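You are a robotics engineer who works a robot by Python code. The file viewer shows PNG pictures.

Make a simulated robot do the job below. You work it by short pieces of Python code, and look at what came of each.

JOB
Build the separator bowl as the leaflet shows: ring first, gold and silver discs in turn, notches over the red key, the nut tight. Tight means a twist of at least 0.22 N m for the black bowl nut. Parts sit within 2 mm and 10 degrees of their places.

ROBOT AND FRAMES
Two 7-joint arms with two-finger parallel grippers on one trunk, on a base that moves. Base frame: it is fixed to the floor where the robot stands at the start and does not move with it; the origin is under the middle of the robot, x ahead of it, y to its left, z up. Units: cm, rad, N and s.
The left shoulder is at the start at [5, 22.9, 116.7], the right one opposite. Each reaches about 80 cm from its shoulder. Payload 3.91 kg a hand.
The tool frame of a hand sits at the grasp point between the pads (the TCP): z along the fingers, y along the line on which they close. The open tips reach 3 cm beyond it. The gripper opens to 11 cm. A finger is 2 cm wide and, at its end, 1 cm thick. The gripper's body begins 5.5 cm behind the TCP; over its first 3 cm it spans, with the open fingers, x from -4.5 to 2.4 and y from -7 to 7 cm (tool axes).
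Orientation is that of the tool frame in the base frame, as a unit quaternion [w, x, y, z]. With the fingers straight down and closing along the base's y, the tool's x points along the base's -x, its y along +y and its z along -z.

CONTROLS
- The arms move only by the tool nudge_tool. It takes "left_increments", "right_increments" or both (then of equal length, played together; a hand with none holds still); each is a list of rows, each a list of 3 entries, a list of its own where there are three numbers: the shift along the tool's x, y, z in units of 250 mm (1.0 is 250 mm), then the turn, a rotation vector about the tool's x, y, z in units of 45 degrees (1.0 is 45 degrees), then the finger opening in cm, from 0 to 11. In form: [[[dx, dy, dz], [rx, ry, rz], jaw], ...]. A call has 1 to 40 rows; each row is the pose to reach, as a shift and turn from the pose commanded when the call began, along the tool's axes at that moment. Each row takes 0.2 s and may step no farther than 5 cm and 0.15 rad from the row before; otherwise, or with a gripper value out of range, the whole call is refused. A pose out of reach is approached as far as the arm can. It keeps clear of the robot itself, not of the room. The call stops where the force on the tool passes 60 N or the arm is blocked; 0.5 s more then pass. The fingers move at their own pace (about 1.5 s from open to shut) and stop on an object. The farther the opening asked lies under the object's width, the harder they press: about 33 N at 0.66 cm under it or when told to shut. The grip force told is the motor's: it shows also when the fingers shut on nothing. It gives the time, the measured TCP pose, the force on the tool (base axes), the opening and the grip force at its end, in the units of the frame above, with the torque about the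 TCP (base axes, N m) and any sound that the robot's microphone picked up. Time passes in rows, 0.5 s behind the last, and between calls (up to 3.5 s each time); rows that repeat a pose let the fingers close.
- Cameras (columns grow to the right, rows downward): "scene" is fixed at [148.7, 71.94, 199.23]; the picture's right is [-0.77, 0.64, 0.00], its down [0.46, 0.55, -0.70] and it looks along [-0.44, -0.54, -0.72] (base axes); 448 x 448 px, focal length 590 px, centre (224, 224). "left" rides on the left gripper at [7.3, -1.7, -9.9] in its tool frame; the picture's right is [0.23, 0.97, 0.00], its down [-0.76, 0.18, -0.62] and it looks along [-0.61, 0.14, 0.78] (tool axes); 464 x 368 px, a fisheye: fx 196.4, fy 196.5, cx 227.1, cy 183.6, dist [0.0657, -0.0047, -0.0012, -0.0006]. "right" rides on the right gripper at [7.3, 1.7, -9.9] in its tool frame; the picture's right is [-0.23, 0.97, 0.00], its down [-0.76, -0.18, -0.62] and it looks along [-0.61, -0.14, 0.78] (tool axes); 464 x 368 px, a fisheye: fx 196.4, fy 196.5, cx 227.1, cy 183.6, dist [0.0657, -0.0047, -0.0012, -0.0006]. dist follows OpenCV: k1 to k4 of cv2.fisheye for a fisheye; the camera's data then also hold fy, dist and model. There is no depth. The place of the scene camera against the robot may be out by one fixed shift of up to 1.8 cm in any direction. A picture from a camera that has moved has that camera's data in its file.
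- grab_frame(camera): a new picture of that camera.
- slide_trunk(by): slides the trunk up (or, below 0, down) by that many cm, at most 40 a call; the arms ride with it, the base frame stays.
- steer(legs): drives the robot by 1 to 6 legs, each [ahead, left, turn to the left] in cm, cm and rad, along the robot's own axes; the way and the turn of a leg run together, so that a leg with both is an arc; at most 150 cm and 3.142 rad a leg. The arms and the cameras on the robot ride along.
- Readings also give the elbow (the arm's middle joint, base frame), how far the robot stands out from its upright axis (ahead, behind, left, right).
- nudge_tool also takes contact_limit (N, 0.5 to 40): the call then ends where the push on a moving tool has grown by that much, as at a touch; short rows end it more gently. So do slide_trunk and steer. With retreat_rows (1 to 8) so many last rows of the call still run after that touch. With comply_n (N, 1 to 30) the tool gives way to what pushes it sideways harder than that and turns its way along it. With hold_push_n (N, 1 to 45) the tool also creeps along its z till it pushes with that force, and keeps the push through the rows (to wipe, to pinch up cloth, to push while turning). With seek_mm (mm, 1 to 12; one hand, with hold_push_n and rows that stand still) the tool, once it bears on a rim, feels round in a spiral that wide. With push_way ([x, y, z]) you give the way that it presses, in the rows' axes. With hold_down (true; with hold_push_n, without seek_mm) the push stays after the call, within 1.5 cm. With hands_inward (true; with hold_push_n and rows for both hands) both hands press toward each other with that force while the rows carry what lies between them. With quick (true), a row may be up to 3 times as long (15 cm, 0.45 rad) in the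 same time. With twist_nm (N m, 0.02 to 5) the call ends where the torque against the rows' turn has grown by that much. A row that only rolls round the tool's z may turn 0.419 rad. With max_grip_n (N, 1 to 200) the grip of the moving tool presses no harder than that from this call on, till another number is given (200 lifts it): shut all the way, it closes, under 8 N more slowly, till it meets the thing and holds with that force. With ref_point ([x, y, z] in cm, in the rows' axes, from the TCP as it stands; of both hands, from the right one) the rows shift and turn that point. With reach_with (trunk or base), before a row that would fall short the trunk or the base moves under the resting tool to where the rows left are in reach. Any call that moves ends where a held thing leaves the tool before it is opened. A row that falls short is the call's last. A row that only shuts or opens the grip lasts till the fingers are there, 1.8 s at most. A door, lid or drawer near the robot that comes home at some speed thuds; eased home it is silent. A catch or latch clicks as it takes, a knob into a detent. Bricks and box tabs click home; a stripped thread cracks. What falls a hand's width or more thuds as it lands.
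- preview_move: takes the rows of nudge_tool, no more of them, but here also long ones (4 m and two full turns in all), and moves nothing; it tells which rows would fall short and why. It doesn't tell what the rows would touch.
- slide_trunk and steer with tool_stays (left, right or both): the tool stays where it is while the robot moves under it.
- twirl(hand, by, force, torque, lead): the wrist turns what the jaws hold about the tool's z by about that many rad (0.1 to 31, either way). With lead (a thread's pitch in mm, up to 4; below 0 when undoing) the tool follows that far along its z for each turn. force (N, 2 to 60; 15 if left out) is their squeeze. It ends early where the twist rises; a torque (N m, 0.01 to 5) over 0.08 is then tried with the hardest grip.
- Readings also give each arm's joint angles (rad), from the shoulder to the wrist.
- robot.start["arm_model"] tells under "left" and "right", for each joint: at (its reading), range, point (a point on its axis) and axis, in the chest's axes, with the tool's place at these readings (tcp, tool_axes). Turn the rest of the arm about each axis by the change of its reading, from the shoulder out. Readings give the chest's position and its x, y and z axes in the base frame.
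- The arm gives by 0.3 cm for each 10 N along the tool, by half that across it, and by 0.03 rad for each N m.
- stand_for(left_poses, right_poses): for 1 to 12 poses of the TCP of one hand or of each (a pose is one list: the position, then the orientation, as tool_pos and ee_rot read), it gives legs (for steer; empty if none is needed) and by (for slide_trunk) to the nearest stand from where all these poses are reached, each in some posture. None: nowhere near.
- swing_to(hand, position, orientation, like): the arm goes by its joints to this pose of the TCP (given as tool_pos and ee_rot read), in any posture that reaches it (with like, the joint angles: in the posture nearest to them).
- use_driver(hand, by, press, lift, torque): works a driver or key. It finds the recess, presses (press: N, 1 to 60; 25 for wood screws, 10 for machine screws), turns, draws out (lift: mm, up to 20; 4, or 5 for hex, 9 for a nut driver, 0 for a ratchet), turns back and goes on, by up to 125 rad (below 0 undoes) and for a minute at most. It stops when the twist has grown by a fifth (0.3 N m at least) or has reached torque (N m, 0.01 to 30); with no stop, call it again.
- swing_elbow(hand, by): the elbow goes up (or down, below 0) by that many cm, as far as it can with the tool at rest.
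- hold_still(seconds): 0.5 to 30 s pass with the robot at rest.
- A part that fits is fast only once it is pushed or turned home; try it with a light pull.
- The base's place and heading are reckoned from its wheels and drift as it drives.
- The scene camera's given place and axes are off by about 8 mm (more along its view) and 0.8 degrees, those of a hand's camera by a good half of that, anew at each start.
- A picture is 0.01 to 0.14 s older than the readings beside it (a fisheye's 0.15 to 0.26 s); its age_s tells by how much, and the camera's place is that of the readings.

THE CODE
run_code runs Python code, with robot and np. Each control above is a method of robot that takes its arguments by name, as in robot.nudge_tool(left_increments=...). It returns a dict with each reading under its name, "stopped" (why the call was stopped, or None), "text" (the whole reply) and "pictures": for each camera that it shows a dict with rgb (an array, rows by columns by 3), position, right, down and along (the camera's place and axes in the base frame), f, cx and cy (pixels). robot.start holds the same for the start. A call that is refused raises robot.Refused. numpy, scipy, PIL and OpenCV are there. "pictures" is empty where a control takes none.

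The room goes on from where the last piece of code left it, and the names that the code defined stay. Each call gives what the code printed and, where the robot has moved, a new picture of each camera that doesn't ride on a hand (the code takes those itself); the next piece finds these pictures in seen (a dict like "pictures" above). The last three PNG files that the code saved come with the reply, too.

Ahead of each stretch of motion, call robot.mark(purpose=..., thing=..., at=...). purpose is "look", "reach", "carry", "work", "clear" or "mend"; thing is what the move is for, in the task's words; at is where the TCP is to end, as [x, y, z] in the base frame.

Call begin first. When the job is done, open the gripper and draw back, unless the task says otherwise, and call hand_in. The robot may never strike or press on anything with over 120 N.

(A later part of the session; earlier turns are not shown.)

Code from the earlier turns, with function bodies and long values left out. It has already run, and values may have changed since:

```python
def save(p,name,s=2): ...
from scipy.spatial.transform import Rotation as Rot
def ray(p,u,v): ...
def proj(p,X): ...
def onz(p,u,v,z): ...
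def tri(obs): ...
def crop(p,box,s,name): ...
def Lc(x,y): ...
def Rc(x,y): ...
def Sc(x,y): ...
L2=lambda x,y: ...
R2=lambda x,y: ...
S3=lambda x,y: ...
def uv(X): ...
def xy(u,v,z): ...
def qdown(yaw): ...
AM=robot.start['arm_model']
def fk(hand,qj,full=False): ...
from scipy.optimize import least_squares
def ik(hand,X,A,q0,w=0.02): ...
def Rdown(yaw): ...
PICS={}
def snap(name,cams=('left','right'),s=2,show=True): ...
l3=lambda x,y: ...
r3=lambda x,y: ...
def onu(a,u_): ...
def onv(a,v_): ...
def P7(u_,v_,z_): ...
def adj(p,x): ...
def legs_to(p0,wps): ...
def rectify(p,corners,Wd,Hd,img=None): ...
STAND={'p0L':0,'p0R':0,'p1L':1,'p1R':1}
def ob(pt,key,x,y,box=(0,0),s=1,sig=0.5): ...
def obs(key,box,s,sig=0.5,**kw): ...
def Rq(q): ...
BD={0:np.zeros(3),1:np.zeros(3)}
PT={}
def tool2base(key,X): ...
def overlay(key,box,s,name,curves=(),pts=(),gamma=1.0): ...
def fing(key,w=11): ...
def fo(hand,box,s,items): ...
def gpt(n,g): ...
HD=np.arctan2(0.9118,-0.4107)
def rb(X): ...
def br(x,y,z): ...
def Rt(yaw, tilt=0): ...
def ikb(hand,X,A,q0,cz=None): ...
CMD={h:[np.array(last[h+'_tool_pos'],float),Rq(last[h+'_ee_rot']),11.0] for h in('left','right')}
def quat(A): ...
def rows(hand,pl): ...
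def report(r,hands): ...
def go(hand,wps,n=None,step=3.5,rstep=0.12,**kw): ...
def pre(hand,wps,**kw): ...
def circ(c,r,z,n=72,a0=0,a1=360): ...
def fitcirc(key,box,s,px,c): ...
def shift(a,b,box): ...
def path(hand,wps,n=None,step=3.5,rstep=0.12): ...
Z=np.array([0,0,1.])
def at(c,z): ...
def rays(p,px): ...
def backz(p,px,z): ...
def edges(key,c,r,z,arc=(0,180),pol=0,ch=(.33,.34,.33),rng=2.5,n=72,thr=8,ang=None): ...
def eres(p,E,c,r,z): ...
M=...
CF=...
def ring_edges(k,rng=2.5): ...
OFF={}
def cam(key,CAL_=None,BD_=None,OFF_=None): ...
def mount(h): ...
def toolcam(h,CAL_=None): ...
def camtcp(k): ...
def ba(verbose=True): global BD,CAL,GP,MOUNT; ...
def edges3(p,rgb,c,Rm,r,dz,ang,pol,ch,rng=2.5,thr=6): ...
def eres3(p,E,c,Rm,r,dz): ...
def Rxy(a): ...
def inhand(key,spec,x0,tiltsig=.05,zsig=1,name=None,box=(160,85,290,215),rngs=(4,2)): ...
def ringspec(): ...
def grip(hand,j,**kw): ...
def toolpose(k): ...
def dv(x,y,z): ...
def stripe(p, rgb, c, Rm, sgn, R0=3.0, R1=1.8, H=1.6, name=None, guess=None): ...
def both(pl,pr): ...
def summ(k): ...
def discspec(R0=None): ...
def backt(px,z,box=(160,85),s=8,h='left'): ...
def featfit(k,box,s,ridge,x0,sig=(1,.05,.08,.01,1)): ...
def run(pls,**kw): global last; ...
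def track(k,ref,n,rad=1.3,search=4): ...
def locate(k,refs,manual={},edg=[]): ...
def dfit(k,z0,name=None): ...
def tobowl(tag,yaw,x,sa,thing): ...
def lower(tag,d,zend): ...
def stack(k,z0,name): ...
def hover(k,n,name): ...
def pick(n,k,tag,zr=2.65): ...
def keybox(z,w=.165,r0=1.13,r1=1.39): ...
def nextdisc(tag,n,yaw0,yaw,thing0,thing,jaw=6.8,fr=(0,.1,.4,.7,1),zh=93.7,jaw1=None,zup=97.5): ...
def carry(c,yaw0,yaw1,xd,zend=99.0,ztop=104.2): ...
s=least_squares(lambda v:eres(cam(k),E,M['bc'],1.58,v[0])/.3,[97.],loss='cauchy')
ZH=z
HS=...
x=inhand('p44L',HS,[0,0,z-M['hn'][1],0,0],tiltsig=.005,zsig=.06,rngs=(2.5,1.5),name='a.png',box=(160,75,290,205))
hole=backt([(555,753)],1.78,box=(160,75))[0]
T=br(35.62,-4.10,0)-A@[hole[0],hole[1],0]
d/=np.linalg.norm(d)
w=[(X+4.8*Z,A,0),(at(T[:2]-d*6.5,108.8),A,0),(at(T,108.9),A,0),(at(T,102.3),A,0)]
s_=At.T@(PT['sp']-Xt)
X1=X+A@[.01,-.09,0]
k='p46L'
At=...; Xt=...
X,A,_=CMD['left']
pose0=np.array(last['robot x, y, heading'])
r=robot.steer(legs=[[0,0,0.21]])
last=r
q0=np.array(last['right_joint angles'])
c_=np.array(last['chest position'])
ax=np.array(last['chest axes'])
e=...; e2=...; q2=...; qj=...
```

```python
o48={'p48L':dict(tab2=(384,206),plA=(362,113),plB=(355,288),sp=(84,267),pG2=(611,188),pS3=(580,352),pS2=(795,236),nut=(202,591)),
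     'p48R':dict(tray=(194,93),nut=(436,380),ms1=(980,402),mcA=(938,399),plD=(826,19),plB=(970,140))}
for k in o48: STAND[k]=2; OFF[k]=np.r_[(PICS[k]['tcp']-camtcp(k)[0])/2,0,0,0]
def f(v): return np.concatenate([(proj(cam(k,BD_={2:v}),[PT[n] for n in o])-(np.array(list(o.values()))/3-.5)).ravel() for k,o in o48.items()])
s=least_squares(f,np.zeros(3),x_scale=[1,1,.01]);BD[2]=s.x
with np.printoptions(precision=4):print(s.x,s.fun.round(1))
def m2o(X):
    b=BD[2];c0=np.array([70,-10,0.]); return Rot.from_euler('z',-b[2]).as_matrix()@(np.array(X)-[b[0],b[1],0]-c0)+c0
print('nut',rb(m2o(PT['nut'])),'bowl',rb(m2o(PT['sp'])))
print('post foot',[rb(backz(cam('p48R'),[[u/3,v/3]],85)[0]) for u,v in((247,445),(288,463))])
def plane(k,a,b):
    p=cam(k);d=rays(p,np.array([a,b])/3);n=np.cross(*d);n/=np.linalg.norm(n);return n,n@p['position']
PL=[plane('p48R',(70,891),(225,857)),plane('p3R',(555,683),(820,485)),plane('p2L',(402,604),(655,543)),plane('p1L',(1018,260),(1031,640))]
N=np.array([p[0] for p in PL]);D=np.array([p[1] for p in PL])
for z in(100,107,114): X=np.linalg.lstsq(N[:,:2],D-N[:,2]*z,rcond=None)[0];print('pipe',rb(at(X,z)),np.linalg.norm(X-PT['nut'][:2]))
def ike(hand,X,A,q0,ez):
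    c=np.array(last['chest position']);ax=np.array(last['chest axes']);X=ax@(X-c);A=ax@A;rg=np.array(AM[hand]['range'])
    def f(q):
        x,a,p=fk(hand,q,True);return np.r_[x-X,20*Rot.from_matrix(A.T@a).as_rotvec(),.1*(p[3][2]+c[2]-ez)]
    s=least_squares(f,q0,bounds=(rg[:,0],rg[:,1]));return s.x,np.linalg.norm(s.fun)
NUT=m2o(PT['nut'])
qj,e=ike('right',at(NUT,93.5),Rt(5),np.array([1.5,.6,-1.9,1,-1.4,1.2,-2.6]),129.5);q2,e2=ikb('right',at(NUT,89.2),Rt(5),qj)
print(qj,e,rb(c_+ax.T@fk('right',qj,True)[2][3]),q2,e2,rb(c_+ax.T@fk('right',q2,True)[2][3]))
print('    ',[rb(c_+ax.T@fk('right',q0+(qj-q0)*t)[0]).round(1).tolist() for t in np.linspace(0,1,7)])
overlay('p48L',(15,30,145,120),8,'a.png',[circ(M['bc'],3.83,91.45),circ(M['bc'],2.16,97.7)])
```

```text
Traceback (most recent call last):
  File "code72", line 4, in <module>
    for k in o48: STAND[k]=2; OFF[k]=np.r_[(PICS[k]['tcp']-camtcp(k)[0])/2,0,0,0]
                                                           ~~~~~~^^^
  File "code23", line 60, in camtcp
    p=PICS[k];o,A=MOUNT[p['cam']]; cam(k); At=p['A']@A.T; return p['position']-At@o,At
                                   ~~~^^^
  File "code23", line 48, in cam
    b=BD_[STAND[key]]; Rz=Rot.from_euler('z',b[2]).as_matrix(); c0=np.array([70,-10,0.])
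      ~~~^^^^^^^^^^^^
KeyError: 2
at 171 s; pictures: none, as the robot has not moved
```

```python
BD[2]=np.zeros(3)
for k in o48: STAND[k]=2; OFF[k]=np.r_[(PICS[k]['tcp']-camtcp(k)[0])/2,0,0,0]
def f(v): return np.concatenate([(proj(cam(k,BD_={2:v}),[PT[n] for n in o])-(np.array(list(o.values()))/3-.5)).ravel() for k,o in o48.items()])
s=least_squares(f,np.zeros(3),x_scale=[1,1,.01]);BD[2]=s.x
with np.printoptions(precision=4):print(s.x,s.fun.round(1))
def m2o(X):
    b=BD[2];c0=np.array([70,-10,0.]); return Rot.from_euler('z',-b[2]).as_matrix()@(np.array(X)-[b[0],b[1],0]-c0)+c0
print('nut',rb(m2o(PT['nut'])),'bowl',rb(m2o(PT['sp'])))
print('post foot',[rb(backz(cam('p48R'),[[u/3,v/3]],85)[0]) for u,v in((247,445),(288,463))])
def plane(k,a,b):
    p=cam(k);d=rays(p,np.array([a,b])/3);n=np.cross(*d);n/=np.linalg.norm(n);return n,n@p['position']
PL=[plane('p48R',(70,891),(225,857)),plane('p3R',(555,683),(820,485)),plane('p2L',(402,604),(655,543)),plane('p1L',(1018,260),(1031,640))]
N=np.array([p[0] for p in PL]);D=np.array([p[1] for p in PL])
for z in(100,107,114): X=np.linalg.lstsq(N[:,:2],D-N[:,2]*z,rcond=None)[0];print('pipe',rb(at(X,z)),np.linalg.norm(X-PT['nut'][:2]))
def ike(hand,X,A,q0,ez):
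    c=np.array(last['chest position']);ax=np.array(last['chest axes']);X=ax@(X-c);A=ax@A;rg=np.array(AM[hand]['range'])
    def f(q):
        x,a,p=fk(hand,q,True);return np.r_[x-X,20*Rot.from_matrix(A.T@a).as_rotvec(),.1*(p[3][2]+c[2]-ez)]
    s=least_squares(f,q0,bounds=(rg[:,0],rg[:,1]));return s.x,np.linalg.norm(s.fun)
NUT=m2o(PT['nut'])
qj,e=ike('right',at(NUT,93.5),Rt(5),np.array([1.5,.6,-1.9,1,-1.4,1.2,-2.6]),129.5);q2,e2=ikb('right',at(NUT,89.2),Rt(5),qj)
print(qj,e,rb(c_+ax.T@fk('right',qj,True)[2][3]),q2,e2,rb(c_+ax.T@fk('right',q2,True)[2][3]))
print('    ',[rb(c_+ax.T@fk('right',q0+(qj-q0)*t)[0]).round(1).tolist() for t in np.linspace(0,1,7)])
overlay('p48L',(15,30,145,120),8,'a.png',[circ(M['bc'],3.83,91.45),circ(M['bc'],2.16,97.7)])
```

```text
[ 0.0053  0.0268 -0.0024] [ 0.   0.3  0.7 -0.2  0.9  0.4 -1.5  1.  -1.   0.2  0.4  0.5  1.4 -0.
  0.7  0.6  0.2 -0.3  1.1 -0.9 -0.1 -1.3 -0.7 -0.9 -0.5 -0.4 -0.1  0.1]
nut [ 64.13 -16.88  87.28] bowl [35.69 -4.01 99.53]
post foot [array([ 76.11, -29.19,  84.99]), array([ 76.1 , -25.83,  84.99])]
pipe [78.12 -5.6  99.99] 18.034837948738723
pipe [ 77.42 -14.49 106.99] 13.544881357209254
pipe [ 76.72 -23.37 113.99] 14.16440619185183
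[ 1.72  0.41 -2.57  0.95 -0.8   0.96 -2.8 ] 0.0950701071475561 [ 40.47 -26.24 128.54] [ 1.6   0.38 -2.55  0.85 -0.79  0.93 -2.83] 8.501871190477852e-06 [ 40.71 -25.22 125.1 ]
     [[54.9, -7.6, 106.1], [54.9, -7.7, 102.4], [55.4, -8.5, 99.3], [56.6, -9.9, 96.7], [58.4, -11.8, 94.7], [60.9, -14.2, 93.6], [64.1, -16.9, 93.5]]
at 171 s; pictures: a.png
```

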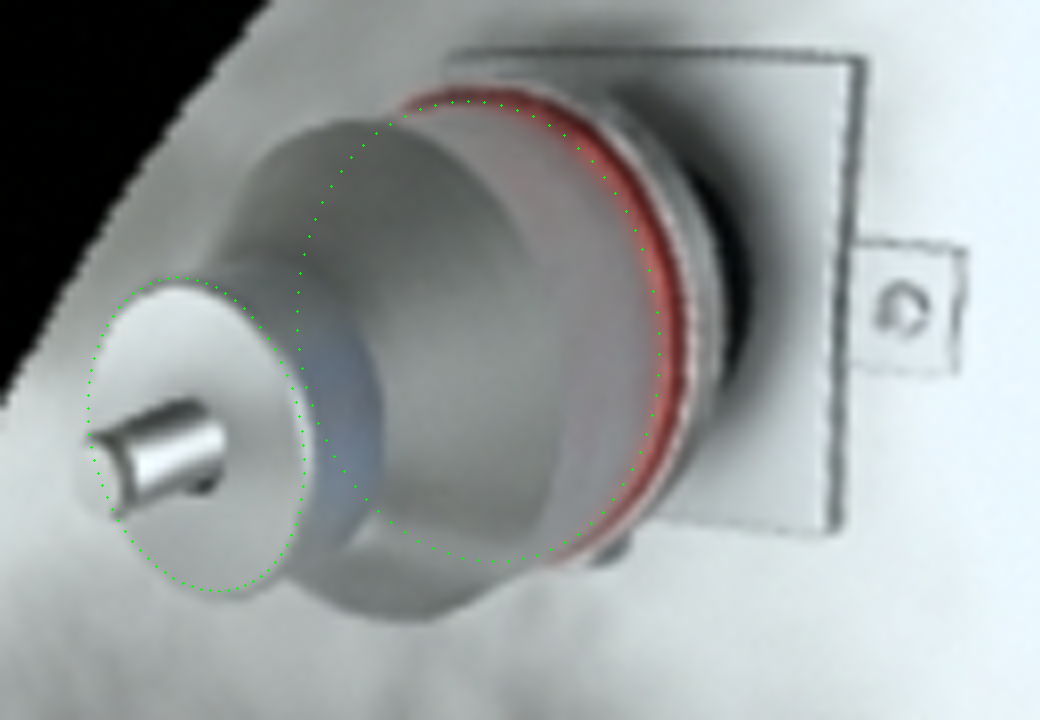

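```python
X,A=at(NUT,93.6),Rt(-5)
qj,e=ike('right',X,A,qj,128.5);print(qj,e)
r=robot.swing_to(hand='right',position=X.tolist(),orientation=quat(A),like=qj.tolist()); last=r
CMD['right']=[X,A,6.]; report(r,['right'])
def snap2(tag,cams=('left','right')):
    snap(tag,cams,show=False)
    for c in cams:
        k=tag+c[0].upper();STAND[k]=2;OFF[k]=np.r_[(PICS[k]['tcp']-camtcp(k)[0])/2,0,0,0]
snap2('p49',('right',));k='p49R';save(PICS[k],'b.png',3)
overlay(k,(185,90,265,170),12,'a.png',[circ(PT['nut'],1.9,87.28)],gamma=.6)
```

```text
[ 1.71  0.41 -2.55  0.95 -0.82  0.97 -2.62] 2.472311848628054e-14
right at [ 64.05 -16.8   93.62] err [-0.08  0.08  0.03] rot err deg [ 0.2   0.12 -0.03] F [ 0.46 -0.21 -0.  ] T [ 0.02  0.   -0.01] w 6.02 0.0 j [1.635, 0.497, -2.293, 0.949, -1.072, 1.065, -2.539] elbow [ 39.98 -28.69 126.51]
t 172.8 chest [91.49, -46.62, 125.85] stopped None ['stops so far: 1']
at 173 s; pictures: scene, b.png, a.png
```

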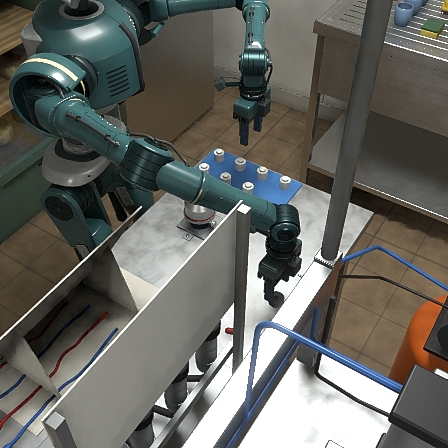

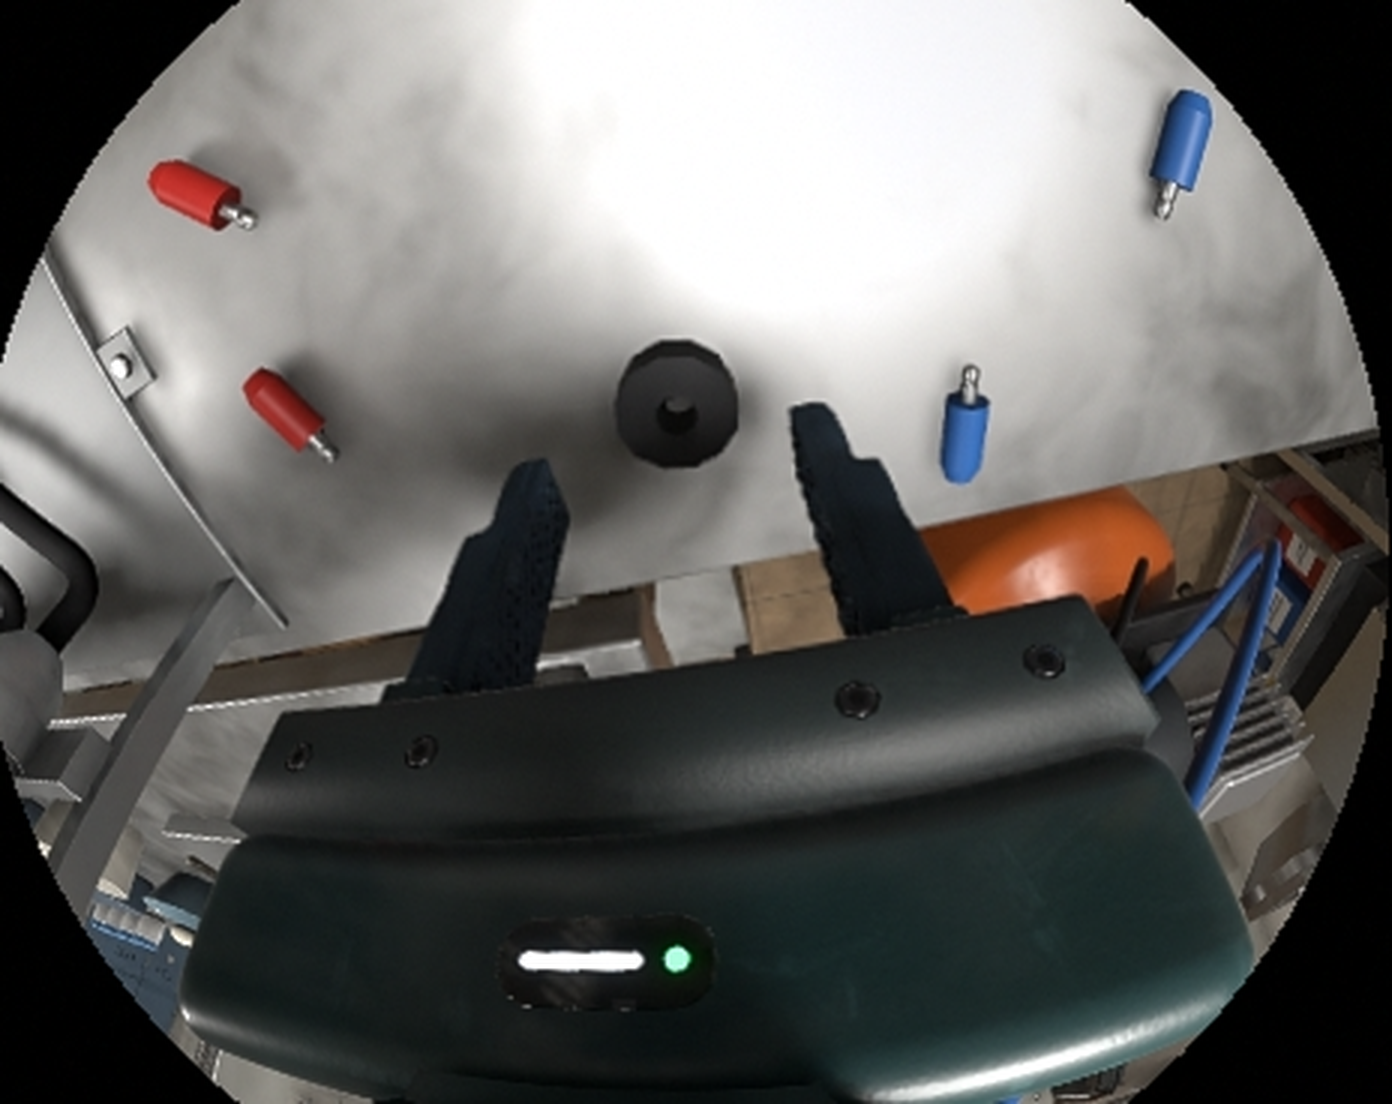

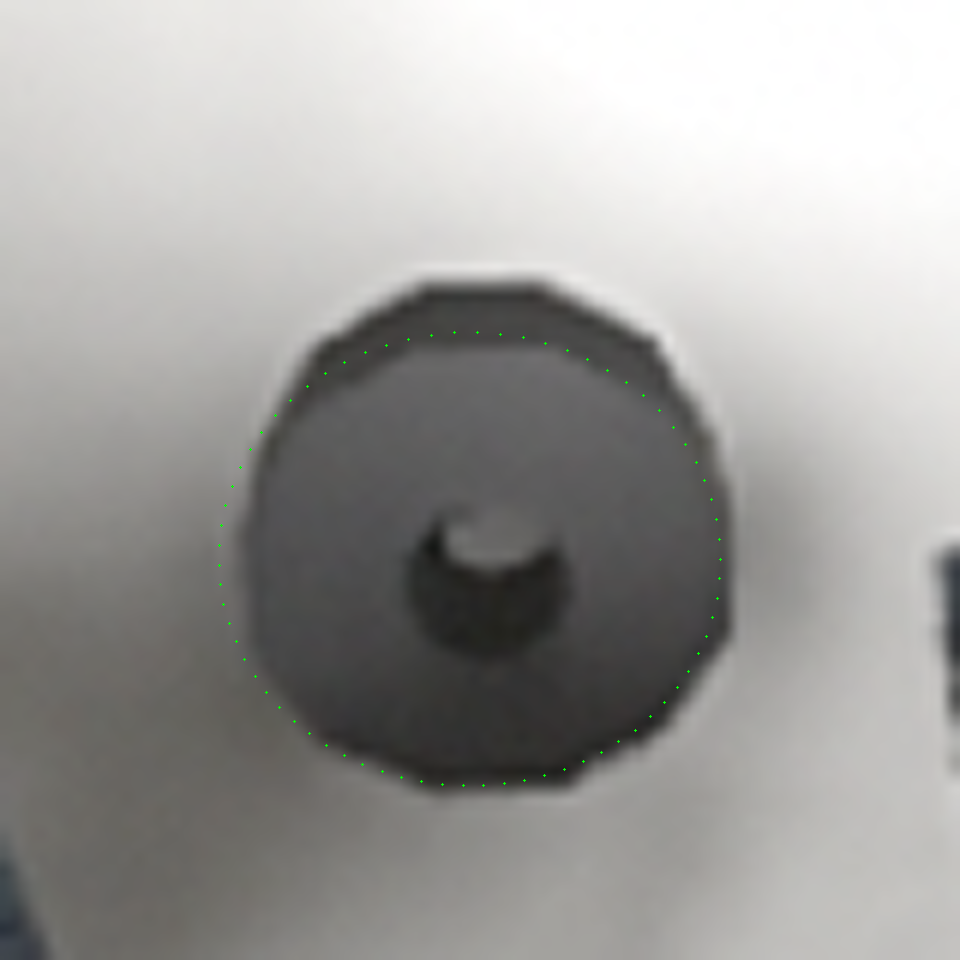

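```python
p=cam(k);cv=lambda L_:np.array(L_)/12-.5+[185,90]
vb=cv([(318,350),(422,284),(545,284),(655,342)]);vt=cv([(732,632),(662,735),(568,790),(440,795)])
def f(v):
    a=np.radians(v[3]+30*np.array([0,-1,-2,-3,-5,-6,-7,-8]))+HD
    X=np.c_[v[0]+v[2]*np.cos(a),v[1]+v[2]*np.sin(a),[85.92]*4+[v[4]]*4]
    return np.r_[(proj(p,X)-np.r_[vb,vt]).ravel(),(proj(p,[v[0],v[1],v[4]])-cv([(488,581)])).ravel()*2,(v[4]-87.3)/.1]
s=least_squares(f,np.r_[PT['nut'][:2],1.87,205,87.3]);print(s.x,s.fun.round(1))
NR,NH=s.x[2],s.x[4]-85.92
yawN=((s.x[3]+15)+5+15)%30-15-5;print('yaw',yawN,'nut',rb(at(s.x[:2],0)))
if yawN<-15: yawN+=30
Xt,At=toolpose(k);X,A,j=CMD['right'];d=s.x[:2]-(Xt+At@[0,0,2.4])[:2];print(d,yawN)
X1=at(X[:2]+d,89.2);A1=Rt(yawN)
w=[(X1+1.8*Z,A1,4.8),(X1,A1,4.8)];pre('right',w,n=8)
pl=[(a,b_,4.8) for a,b_,_ in path('right',w,n=8)]
r=run({'right':pl},contact_limit=4); assert not r['stopped']
r=grip('right',0,max_grip_n=25)
snap2('p50',('right',));k='p50R'
overlay(k,(185,115,265,195),12,'a.png',gamma=.5)
```

```text
[ 80.31  18.72   1.91 208.67  87.34] [-0.6  0.3 -0.3  0.4  0.2  0.1  0.3  0.1  0.1  0.1  0.5 -0.3 -0.7 -0.1
 -0.4 -0.3  0.4 -0.1  0.4]
yaw -16.330478529389353 nut [ 64.19 -16.82  -0.01]
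[-0.14  0.17] 13.669521470610647
preview every row is in reach
right at [ 64.37 -16.92  89.07] err [ 0.03 -0.1  -0.12] rot err deg [-0.09 -0.07  0.03] F [-0.93  0.86  0.1 ] T [0.02 0.01 0.02] w 4.8 0.0 j [1.454, 0.478, -2.11, 0.819, -1.22, 1.073, -2.885] elbow [ 40.27 -28.   121.69]
t 175.5 chest [91.42, -46.7, 126.06] stopped None ['stops so far: 1']
right at [ 64.38 -16.92  89.06] err [ 0.03 -0.09 -0.13] rot err deg [-0.16  0.01  0.03] F [ 0.58  0.07 -0.2 ] T [-0.   -0.01 -0.02] w 3.59 22.0 j [1.454, 0.478, -2.11, 0.819, -1.22, 1.073, -2.885] elbow [ 40.27 -28.   121.69]
t 176.3 chest [91.42, -46.69, 126.06] stopped None ['stops so far: 1']
at 176 s; pictures: scene, a.png
```

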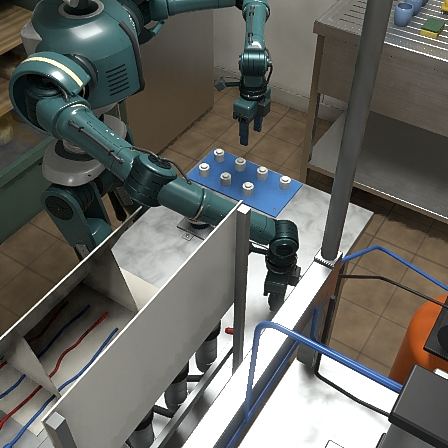

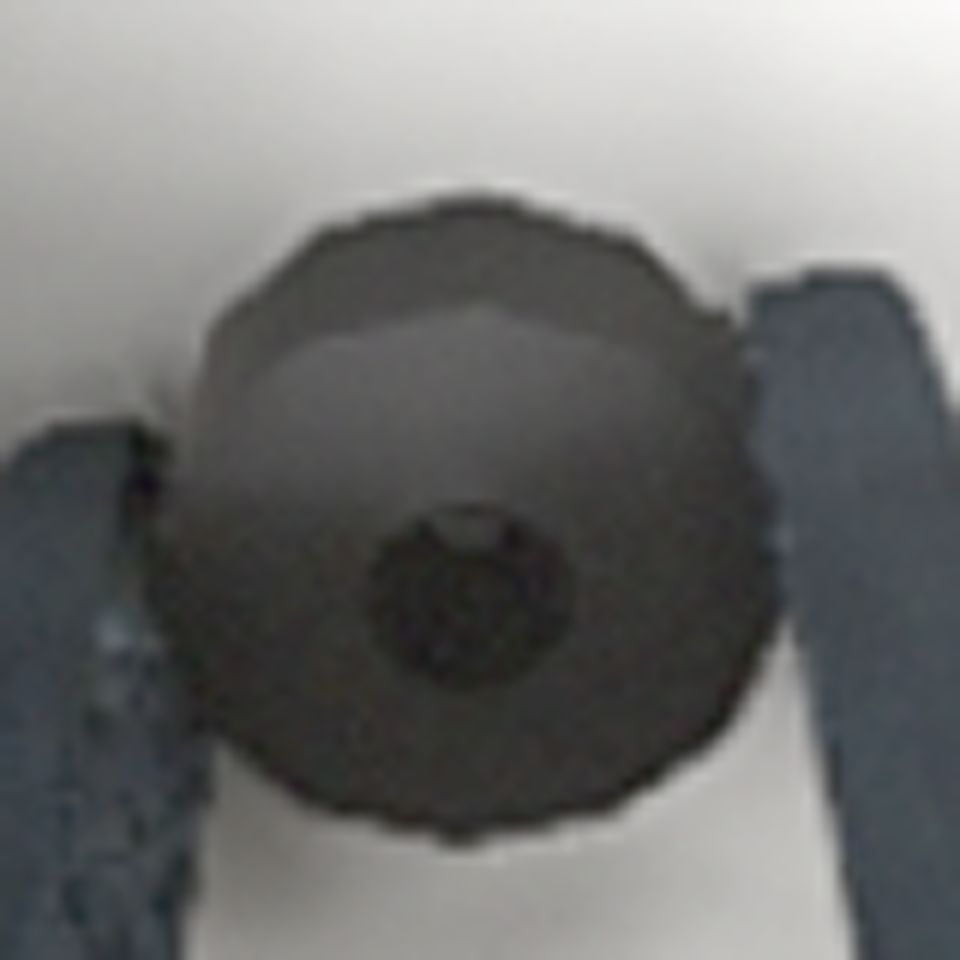

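```python
t=toolcam('right');cv=lambda L_:np.array(L_)/12-.5+[185,115]
def f(v):
    a=np.radians(v[3]+np.array([0,0,180,30,-30,150,210]));dz=np.array([NH,0,0,NH,NH,0,0])
    X=np.c_[v[0]+NR*np.cos(a),v[1]+NR*np.sin(a),v[2]+dz]
    return np.r_[(proj(t,X)-cv([(482,193),(480,300),(457,846),(636,236),(325,232),(618,815),(300,808)])).ravel(),(proj(t,v[:3])-cv([(469,597)])).ravel(),(v[2]-1.76)/.08]
s=least_squares(f,[0,0,1.76,15]);xn=s.x[:3];print(s.x,s.fun.round(1))
SP=m2o(PT['sp']);X,A,_=CMD['right'];T=SP-A@[xn[0],xn[1],0]+dv(0,.1,0);d=(T-X)[:2];d/=np.linalg.norm(d)
robot.mark(purpose='carry',thing='nut',at=at(T,102.5).tolist())
w=[(X+2.5*Z+np.r_[d,0]*.3,A,0),(at(T[:2]-d*7,103.8),A,0),(at(T,104.2),A,0),(at(T,103.4),A,0)]
pre('right',w,step=2.8);go('right',w,step=2.8)
snap2('p51');k='p51R'
Xt,At=locate(k,{'p10R':['tab1','tab2','plC','plA','tray','mcC','ms2']})
print('spindle in tool',At.T@(PT['sp']-Xt),'nut',xn)
overlay(k,(165,60,285,195),8,'a.png',[circ(M['bc'],3.83,94.15),circ(M['bc'],2.16,97.7)],gamma=.7)
overlay('p51L',(0,35,110,135),9,'b.png',gamma=.7)
```

```text
[-0.03 -0.03  1.74 15.15] [-0.1  0.2  0.   0.   0.1 -0.3  0.2  0.4 -0.3 -0.2 -0.6  0.1  0.7 -0.1
 -0.1 -0.4 -0.2]
preview every row is in reach
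right at [ 35.69  -4.08 103.38] err [ 0.04 -0.19 -0.02] rot err deg [-0.16  0.01  0.13] F [ 0.28 -0.35 -0.7 ] T [-0.04 -0.04 -0.05] w 3.59 22.1 j [1.934, 0.586, -2.089, 2.197, -1.497, 1.15, -1.648] elbow [ 38.04 -31.06 134.31]
t 180.4 chest [91.43, -46.59, 125.89] stopped None ['stops so far: 1']
p51R used ['tab1', 'tab2', 'plC', 'plA', 'tray', 'mcC', 'ms2'] res [ 0.1  0.1 -0.4  0.2  0.2 -0.1 -0.3 -0.1 -0.1 -0.4  0.2 -0.1  0.1  0. ] tool [ 35.59  -4.11 103.38] tool-cmd [-0.06 -0.22 -0.02]
spindle in tool [-0.12  0.07  3.84] nut [-0.03 -0.03  1.74]
at 180 s; pictures: scene, a.png, b.png
```

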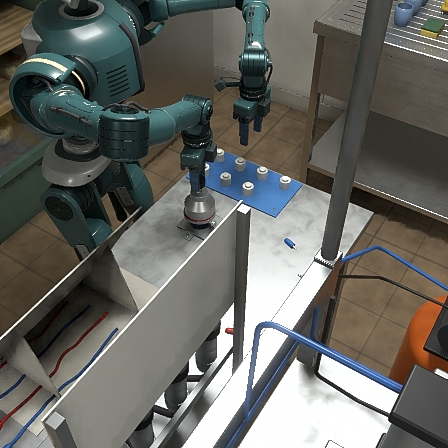

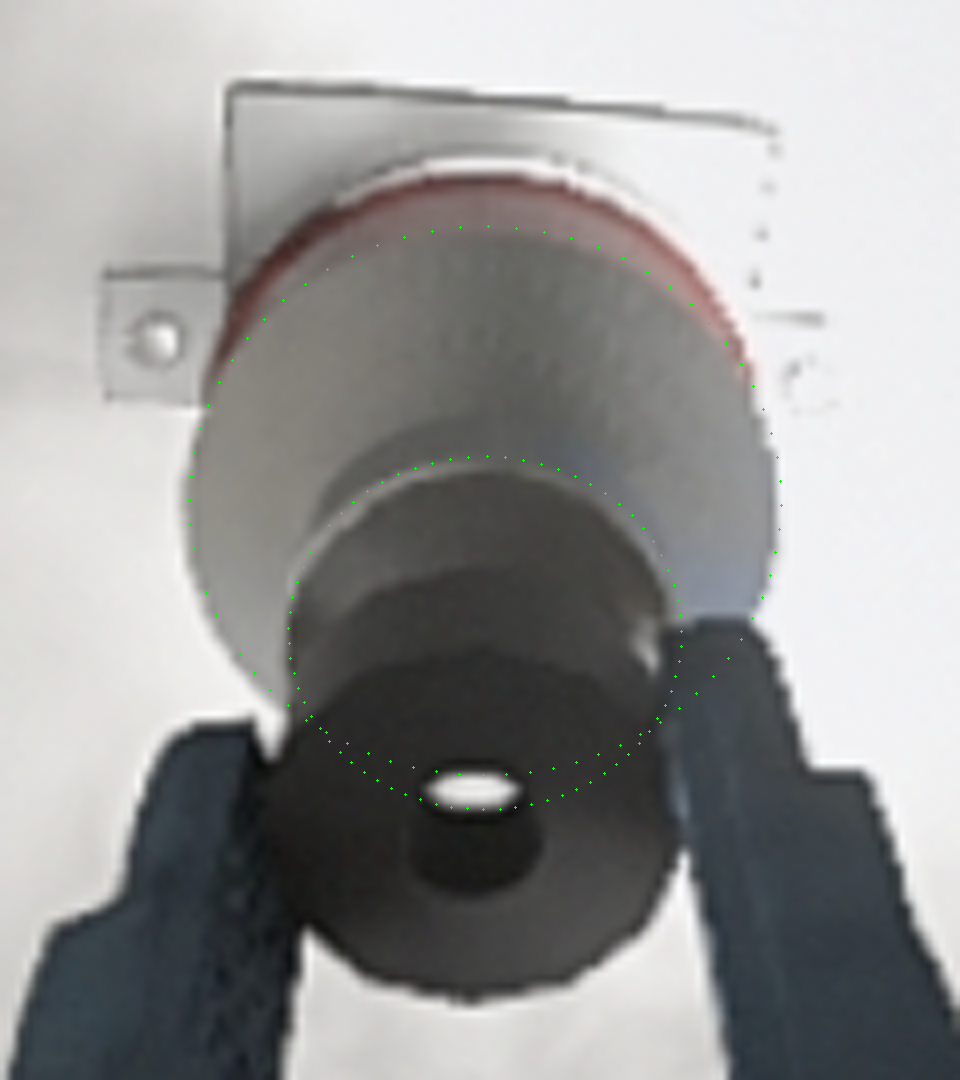

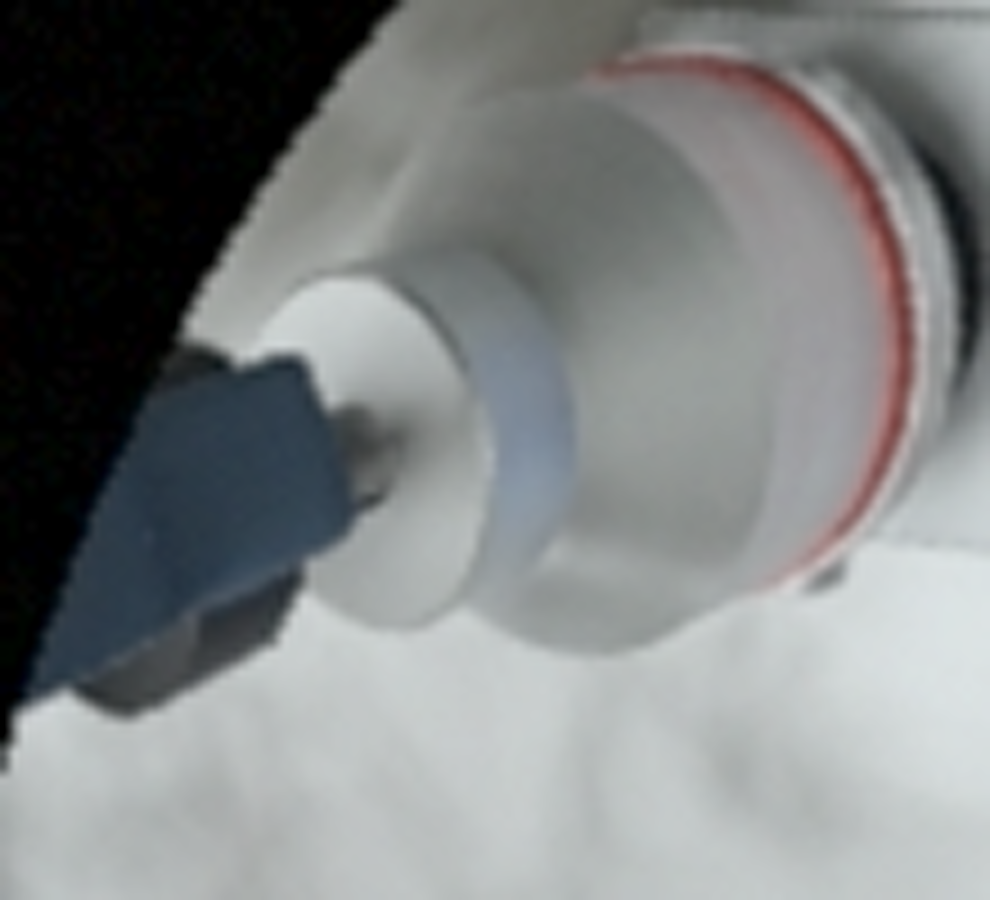

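```python
X,A,_=CMD['right'];X1=X+A@[-.06,.08,0]
r=go('right',[(at(X1,103.0),A,0),(at(X1,101.2),A,0)],n=12,contact_limit=5)
snap2('p52');k='p52R'
Xt,At=locate(k,{'p51R':['tab1','tab2','plC','plA','tray','mcC','ms2']})
print('spindle in tool',At.T@(PT['sp']-Xt),'nut',xn)
overlay(k,(165,60,285,195),8,'a.png',[circ(M['bc'],2.16,97.7)],gamma=.55)
```

```text
right at [ 35.67  -3.76 102.71] err [-0.02  0.04  1.51] rot err deg [-0.09 -0.07  0.13] F [-0.05  0.13 -0.1 ] T [ 0.01 -0.05  0.  ] w 3.59 21.9 j [1.918, 0.574, -2.093, 2.189, -1.513, 1.143, -1.639] elbow [ 38.08 -31.08 134.22]
t 182.0 chest [91.44, -46.6, 125.89] stopped stopped in row 6 (right hand): the force on the tool changed by as much as was asked; the commanded pose now lies on the row's line, as far along as the tool got ['stops so far: 1', "stopped in row 6 (right hand): the force on the tool changed by as much as was asked; the commanded pose now lies on the row's line, as far along as the tool got"]
p52R used ['tab1', 'tab2', 'plC', 'plA', 'tray', 'mcC', 'ms2'] res [-0.1 -0.2  0.1  0.1 -0.4 -0.   0.6  0.   0.1 -0.1  0.   0.  -0.3  0.1] tool [ 35.66  -3.82 102.7 ] tool-cmd [-0.03 -0.02 -0.  ]
spindle in tool [ 0.01 -0.19  3.17] nut [-0.03 -0.03  1.74]
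at 182 s; pictures: scene, a.png
```

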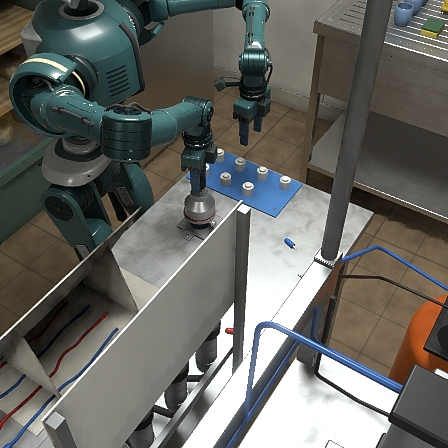

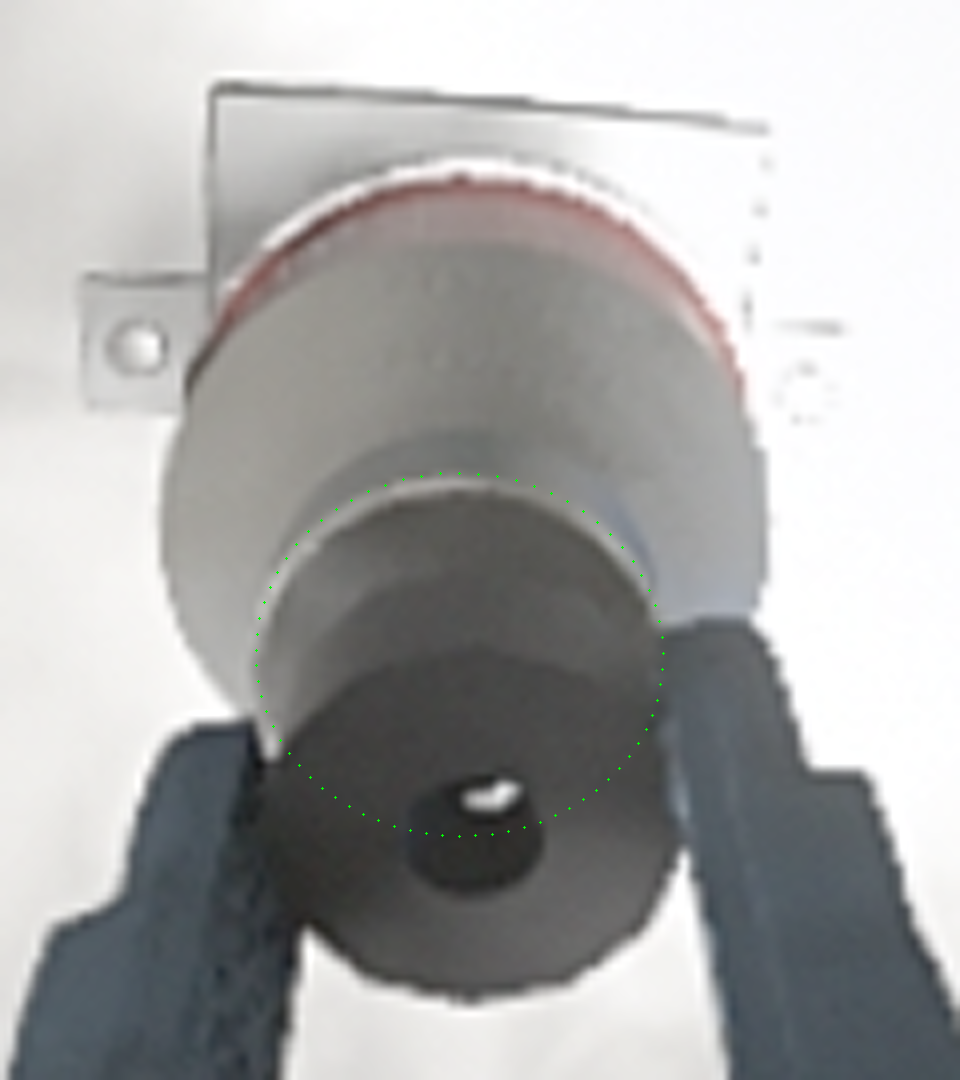

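```python
X,A,_=CMD['right'];X1=X+A@[.02,-.12,0]
pl=[(X+(X1-X)*t_,A,0) for t_ in(.5,1,1,1)]
r=run({'right':pl},hold_push_n=5)
CMD['right'][0]=at(X1,r['right_tool_pos'][2])
snap2('p53');k='p53R'
Xt,At=locate(k,{'p51R':['tab1','tab2','plC','plA','tray','mcC','ms2']})
print('spindle in tool',At.T@(PT['sp']-Xt),'nut',xn)
overlay(k,(165,60,285,195),8,'a.png',[circ(M['bc'],2.16,97.7)],gamma=.55)
```

```text
right at [ 35.64  -3.79 102.71] err [-0.05  0.12 -0.  ] rot err deg [-0.01 -0.16  0.13] F [-0.85  1.04  4.3 ] T [ 0.05 -0.    0.02] w 3.59 22.5 j [1.918, 0.579, -2.093, 2.194, -1.518, 1.141, -1.637] elbow [ 38.05 -31.13 134.4 ]
t 183.0 chest [91.43, -46.63, 125.9] stopped None ['stops so far: 1']
p53R used ['tab1', 'tab2', 'plC', 'plA', 'tray', 'mcC', 'ms2'] res [-0.  -0.   0.1 -0.1 -0.2  0.2  0.3 -0.  -0.2 -0.6 -0.3 -0.   0.2  0.2] tool [ 35.59  -3.91 102.74] tool-cmd [-0.11  0.01  0.03]
spindle in tool [-0.07 -0.13  3.2 ] nut [-0.03 -0.03  1.74]
at 183 s; pictures: scene, a.png
```

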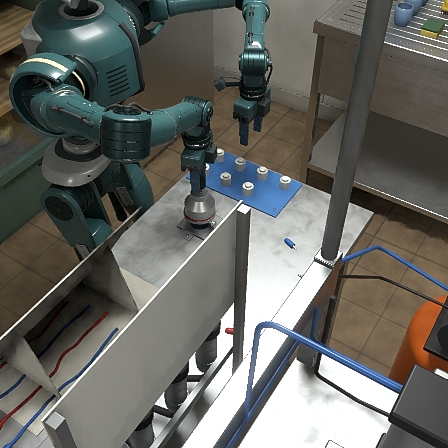

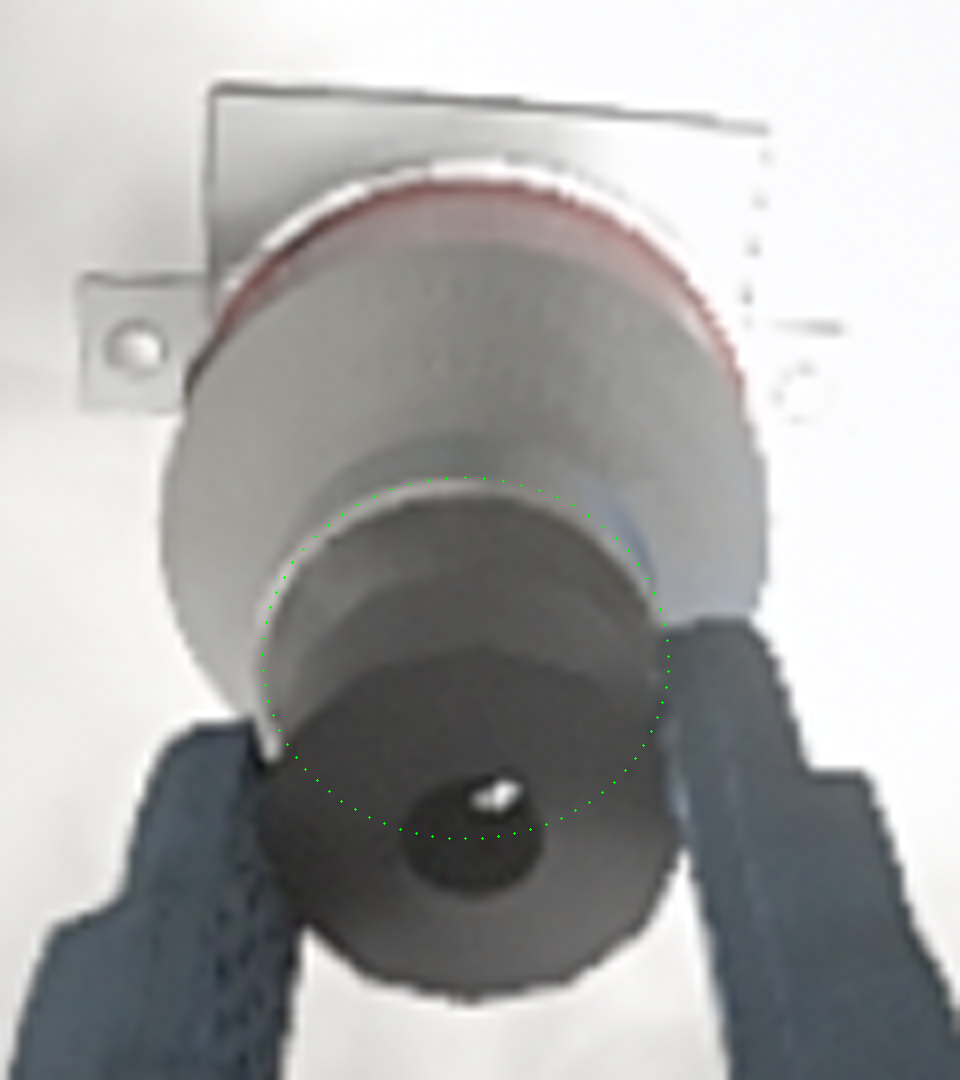

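```python
X,A,_=CMD['right']
robot.mark(purpose='work',thing='nut',at=at(X,102.3).tolist())
r=run({'right':[(X,A,0)]*2},hold_push_n=8,seek_mm=3)
snap2('p54');k='p54R'
EDH=[('hsS',dict(arc=(0,125),pol=0,rng=2.5,thr=4,n=48))]
CF['hsS']=lambda M:(M['bc'],3.83,94.15)
Xt,At=locate(k,{'p51R':['tab1','tab2','plC','plA','tray','mcC','ms2']})
print('spindle in tool',At.T@(PT['sp']-Xt),'nut',xn)
overlay(k,(165,60,285,195),8,'a.png',[circ(M['bc'],2.16,97.7)],gamma=.55)
```

```text
right at [ 35.74  -3.89 101.64] err [ 0.04  0.02 -1.07] rot err deg [-0.16  0.01  0.03] F [ 0.03 -0.67  0.1 ] T [ 0.   -0.04 -0.02] w 3.59 22.9 j [1.89, 0.574, -2.105, 2.182, -1.545, 1.131, -1.637] elbow [ 38.64 -30.68 133.63]
t 186.0 chest [91.44, -46.6, 125.88] stopped stopped in row 2 (right hand): it sank and bears again, or is held from two sides; the commanded pose is now the measured one ['stops so far: 1', 'stopped in row 2 (right hand): it sank and bears again, or is held from two sides; the commanded pose is now the measured one']
p54R used ['tab1', 'tab2', 'plC', 'plA', 'tray', 'mcC', 'ms2'] res [-0.3 -0.2  0.1  0.  -0.1  0.1  0.9  0.  -0.1 -0.2 -0.  -0.1 -0.3  0.2] tool [ 35.76  -3.99 101.64] tool-cmd [ 0.02 -0.09  0.01]
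spindle in tool [ 0.07 -0.    2.11] nut [-0.03 -0.03  1.74]
at 186 s; pictures: scene, a.png
```

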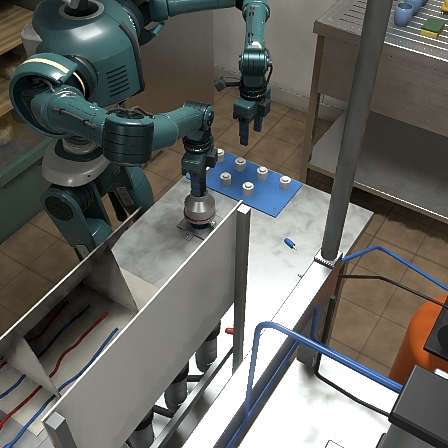

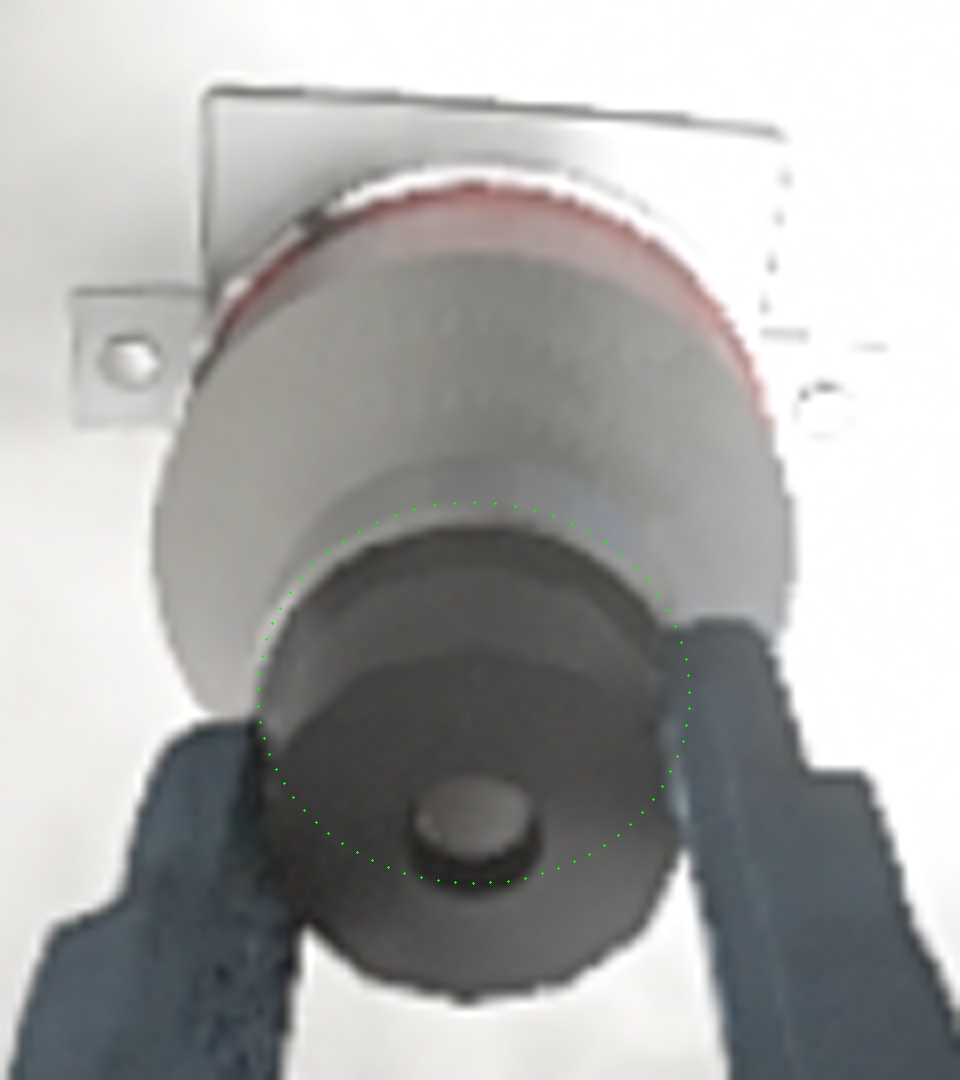

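```python
X,A,_=CMD['right'];z0=Xt[2]
robot.mark(purpose='work',thing='nut',at=at(X,100.9).tolist())
an=np.cumsum([.12,.25]+[.32]*11+[.2,.08,.02])
pl=[(X,A@Rot.from_euler('z',a).as_matrix(),0) for a in an]
print(an[-1],robot.preview_move(right_increments=rows('right',pl))['text'])
r=run({'right':pl},hold_push_n=5,twist_nm=0.15)
CMD['right'][1]=pl[-1][1] if not r['stopped'] else Rq(r['right_ee_rot'])
snap2('p55');k='p55R'
Xt,At=locate(k,{'p51R':['tab1','tab2','tray','mcC','ms2'],'p11R':['plD','ms1','mcA']},edg=EDH)
print('spindle in tool',At.T@(PT['sp']-Xt),'sank',z0-Xt[2])
overlay(k,(165,60,285,195),8,'a.png',[circ(M['bc'],2.16,97.7)],gamma=.55)
overlay('p55L',(0,35,110,135),9,'b.png',gamma=.7)
```

```text
4.189999999999999 every row is in reach
right at [ 35.88  -3.83 101.44] err [ 0.14  0.06 -0.2 ] rot err deg [-0.02  0.11 -0.02] F [-2.82  0.07  5.5 ] T [-0.01  0.04  0.02] w 3.59 22.9 j [1.778, 0.621, -1.991, 2.18, -1.597, 1.229, 2.553] elbow [ 38.57 -32.09 130.3 ]
t 189.6 chest [91.42, -46.71, 125.8] stopped None ['stops so far: 1']
p55R used ['tab1', 'mcC', 'plD', 'ms1', 'mcA'] res [ 1.1 -0.6  0.8  0.4  0.  -1.5  0.4  1.   0.2 -0.3] tool [ 35.7   -3.86 101.54] tool-cmd [-0.17 -0.03  0.1 ]
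spindle in tool [0.1 0.1 2. ] sank 0.10578564119201417
at 190 s; pictures: scene, a.png, b.png
```

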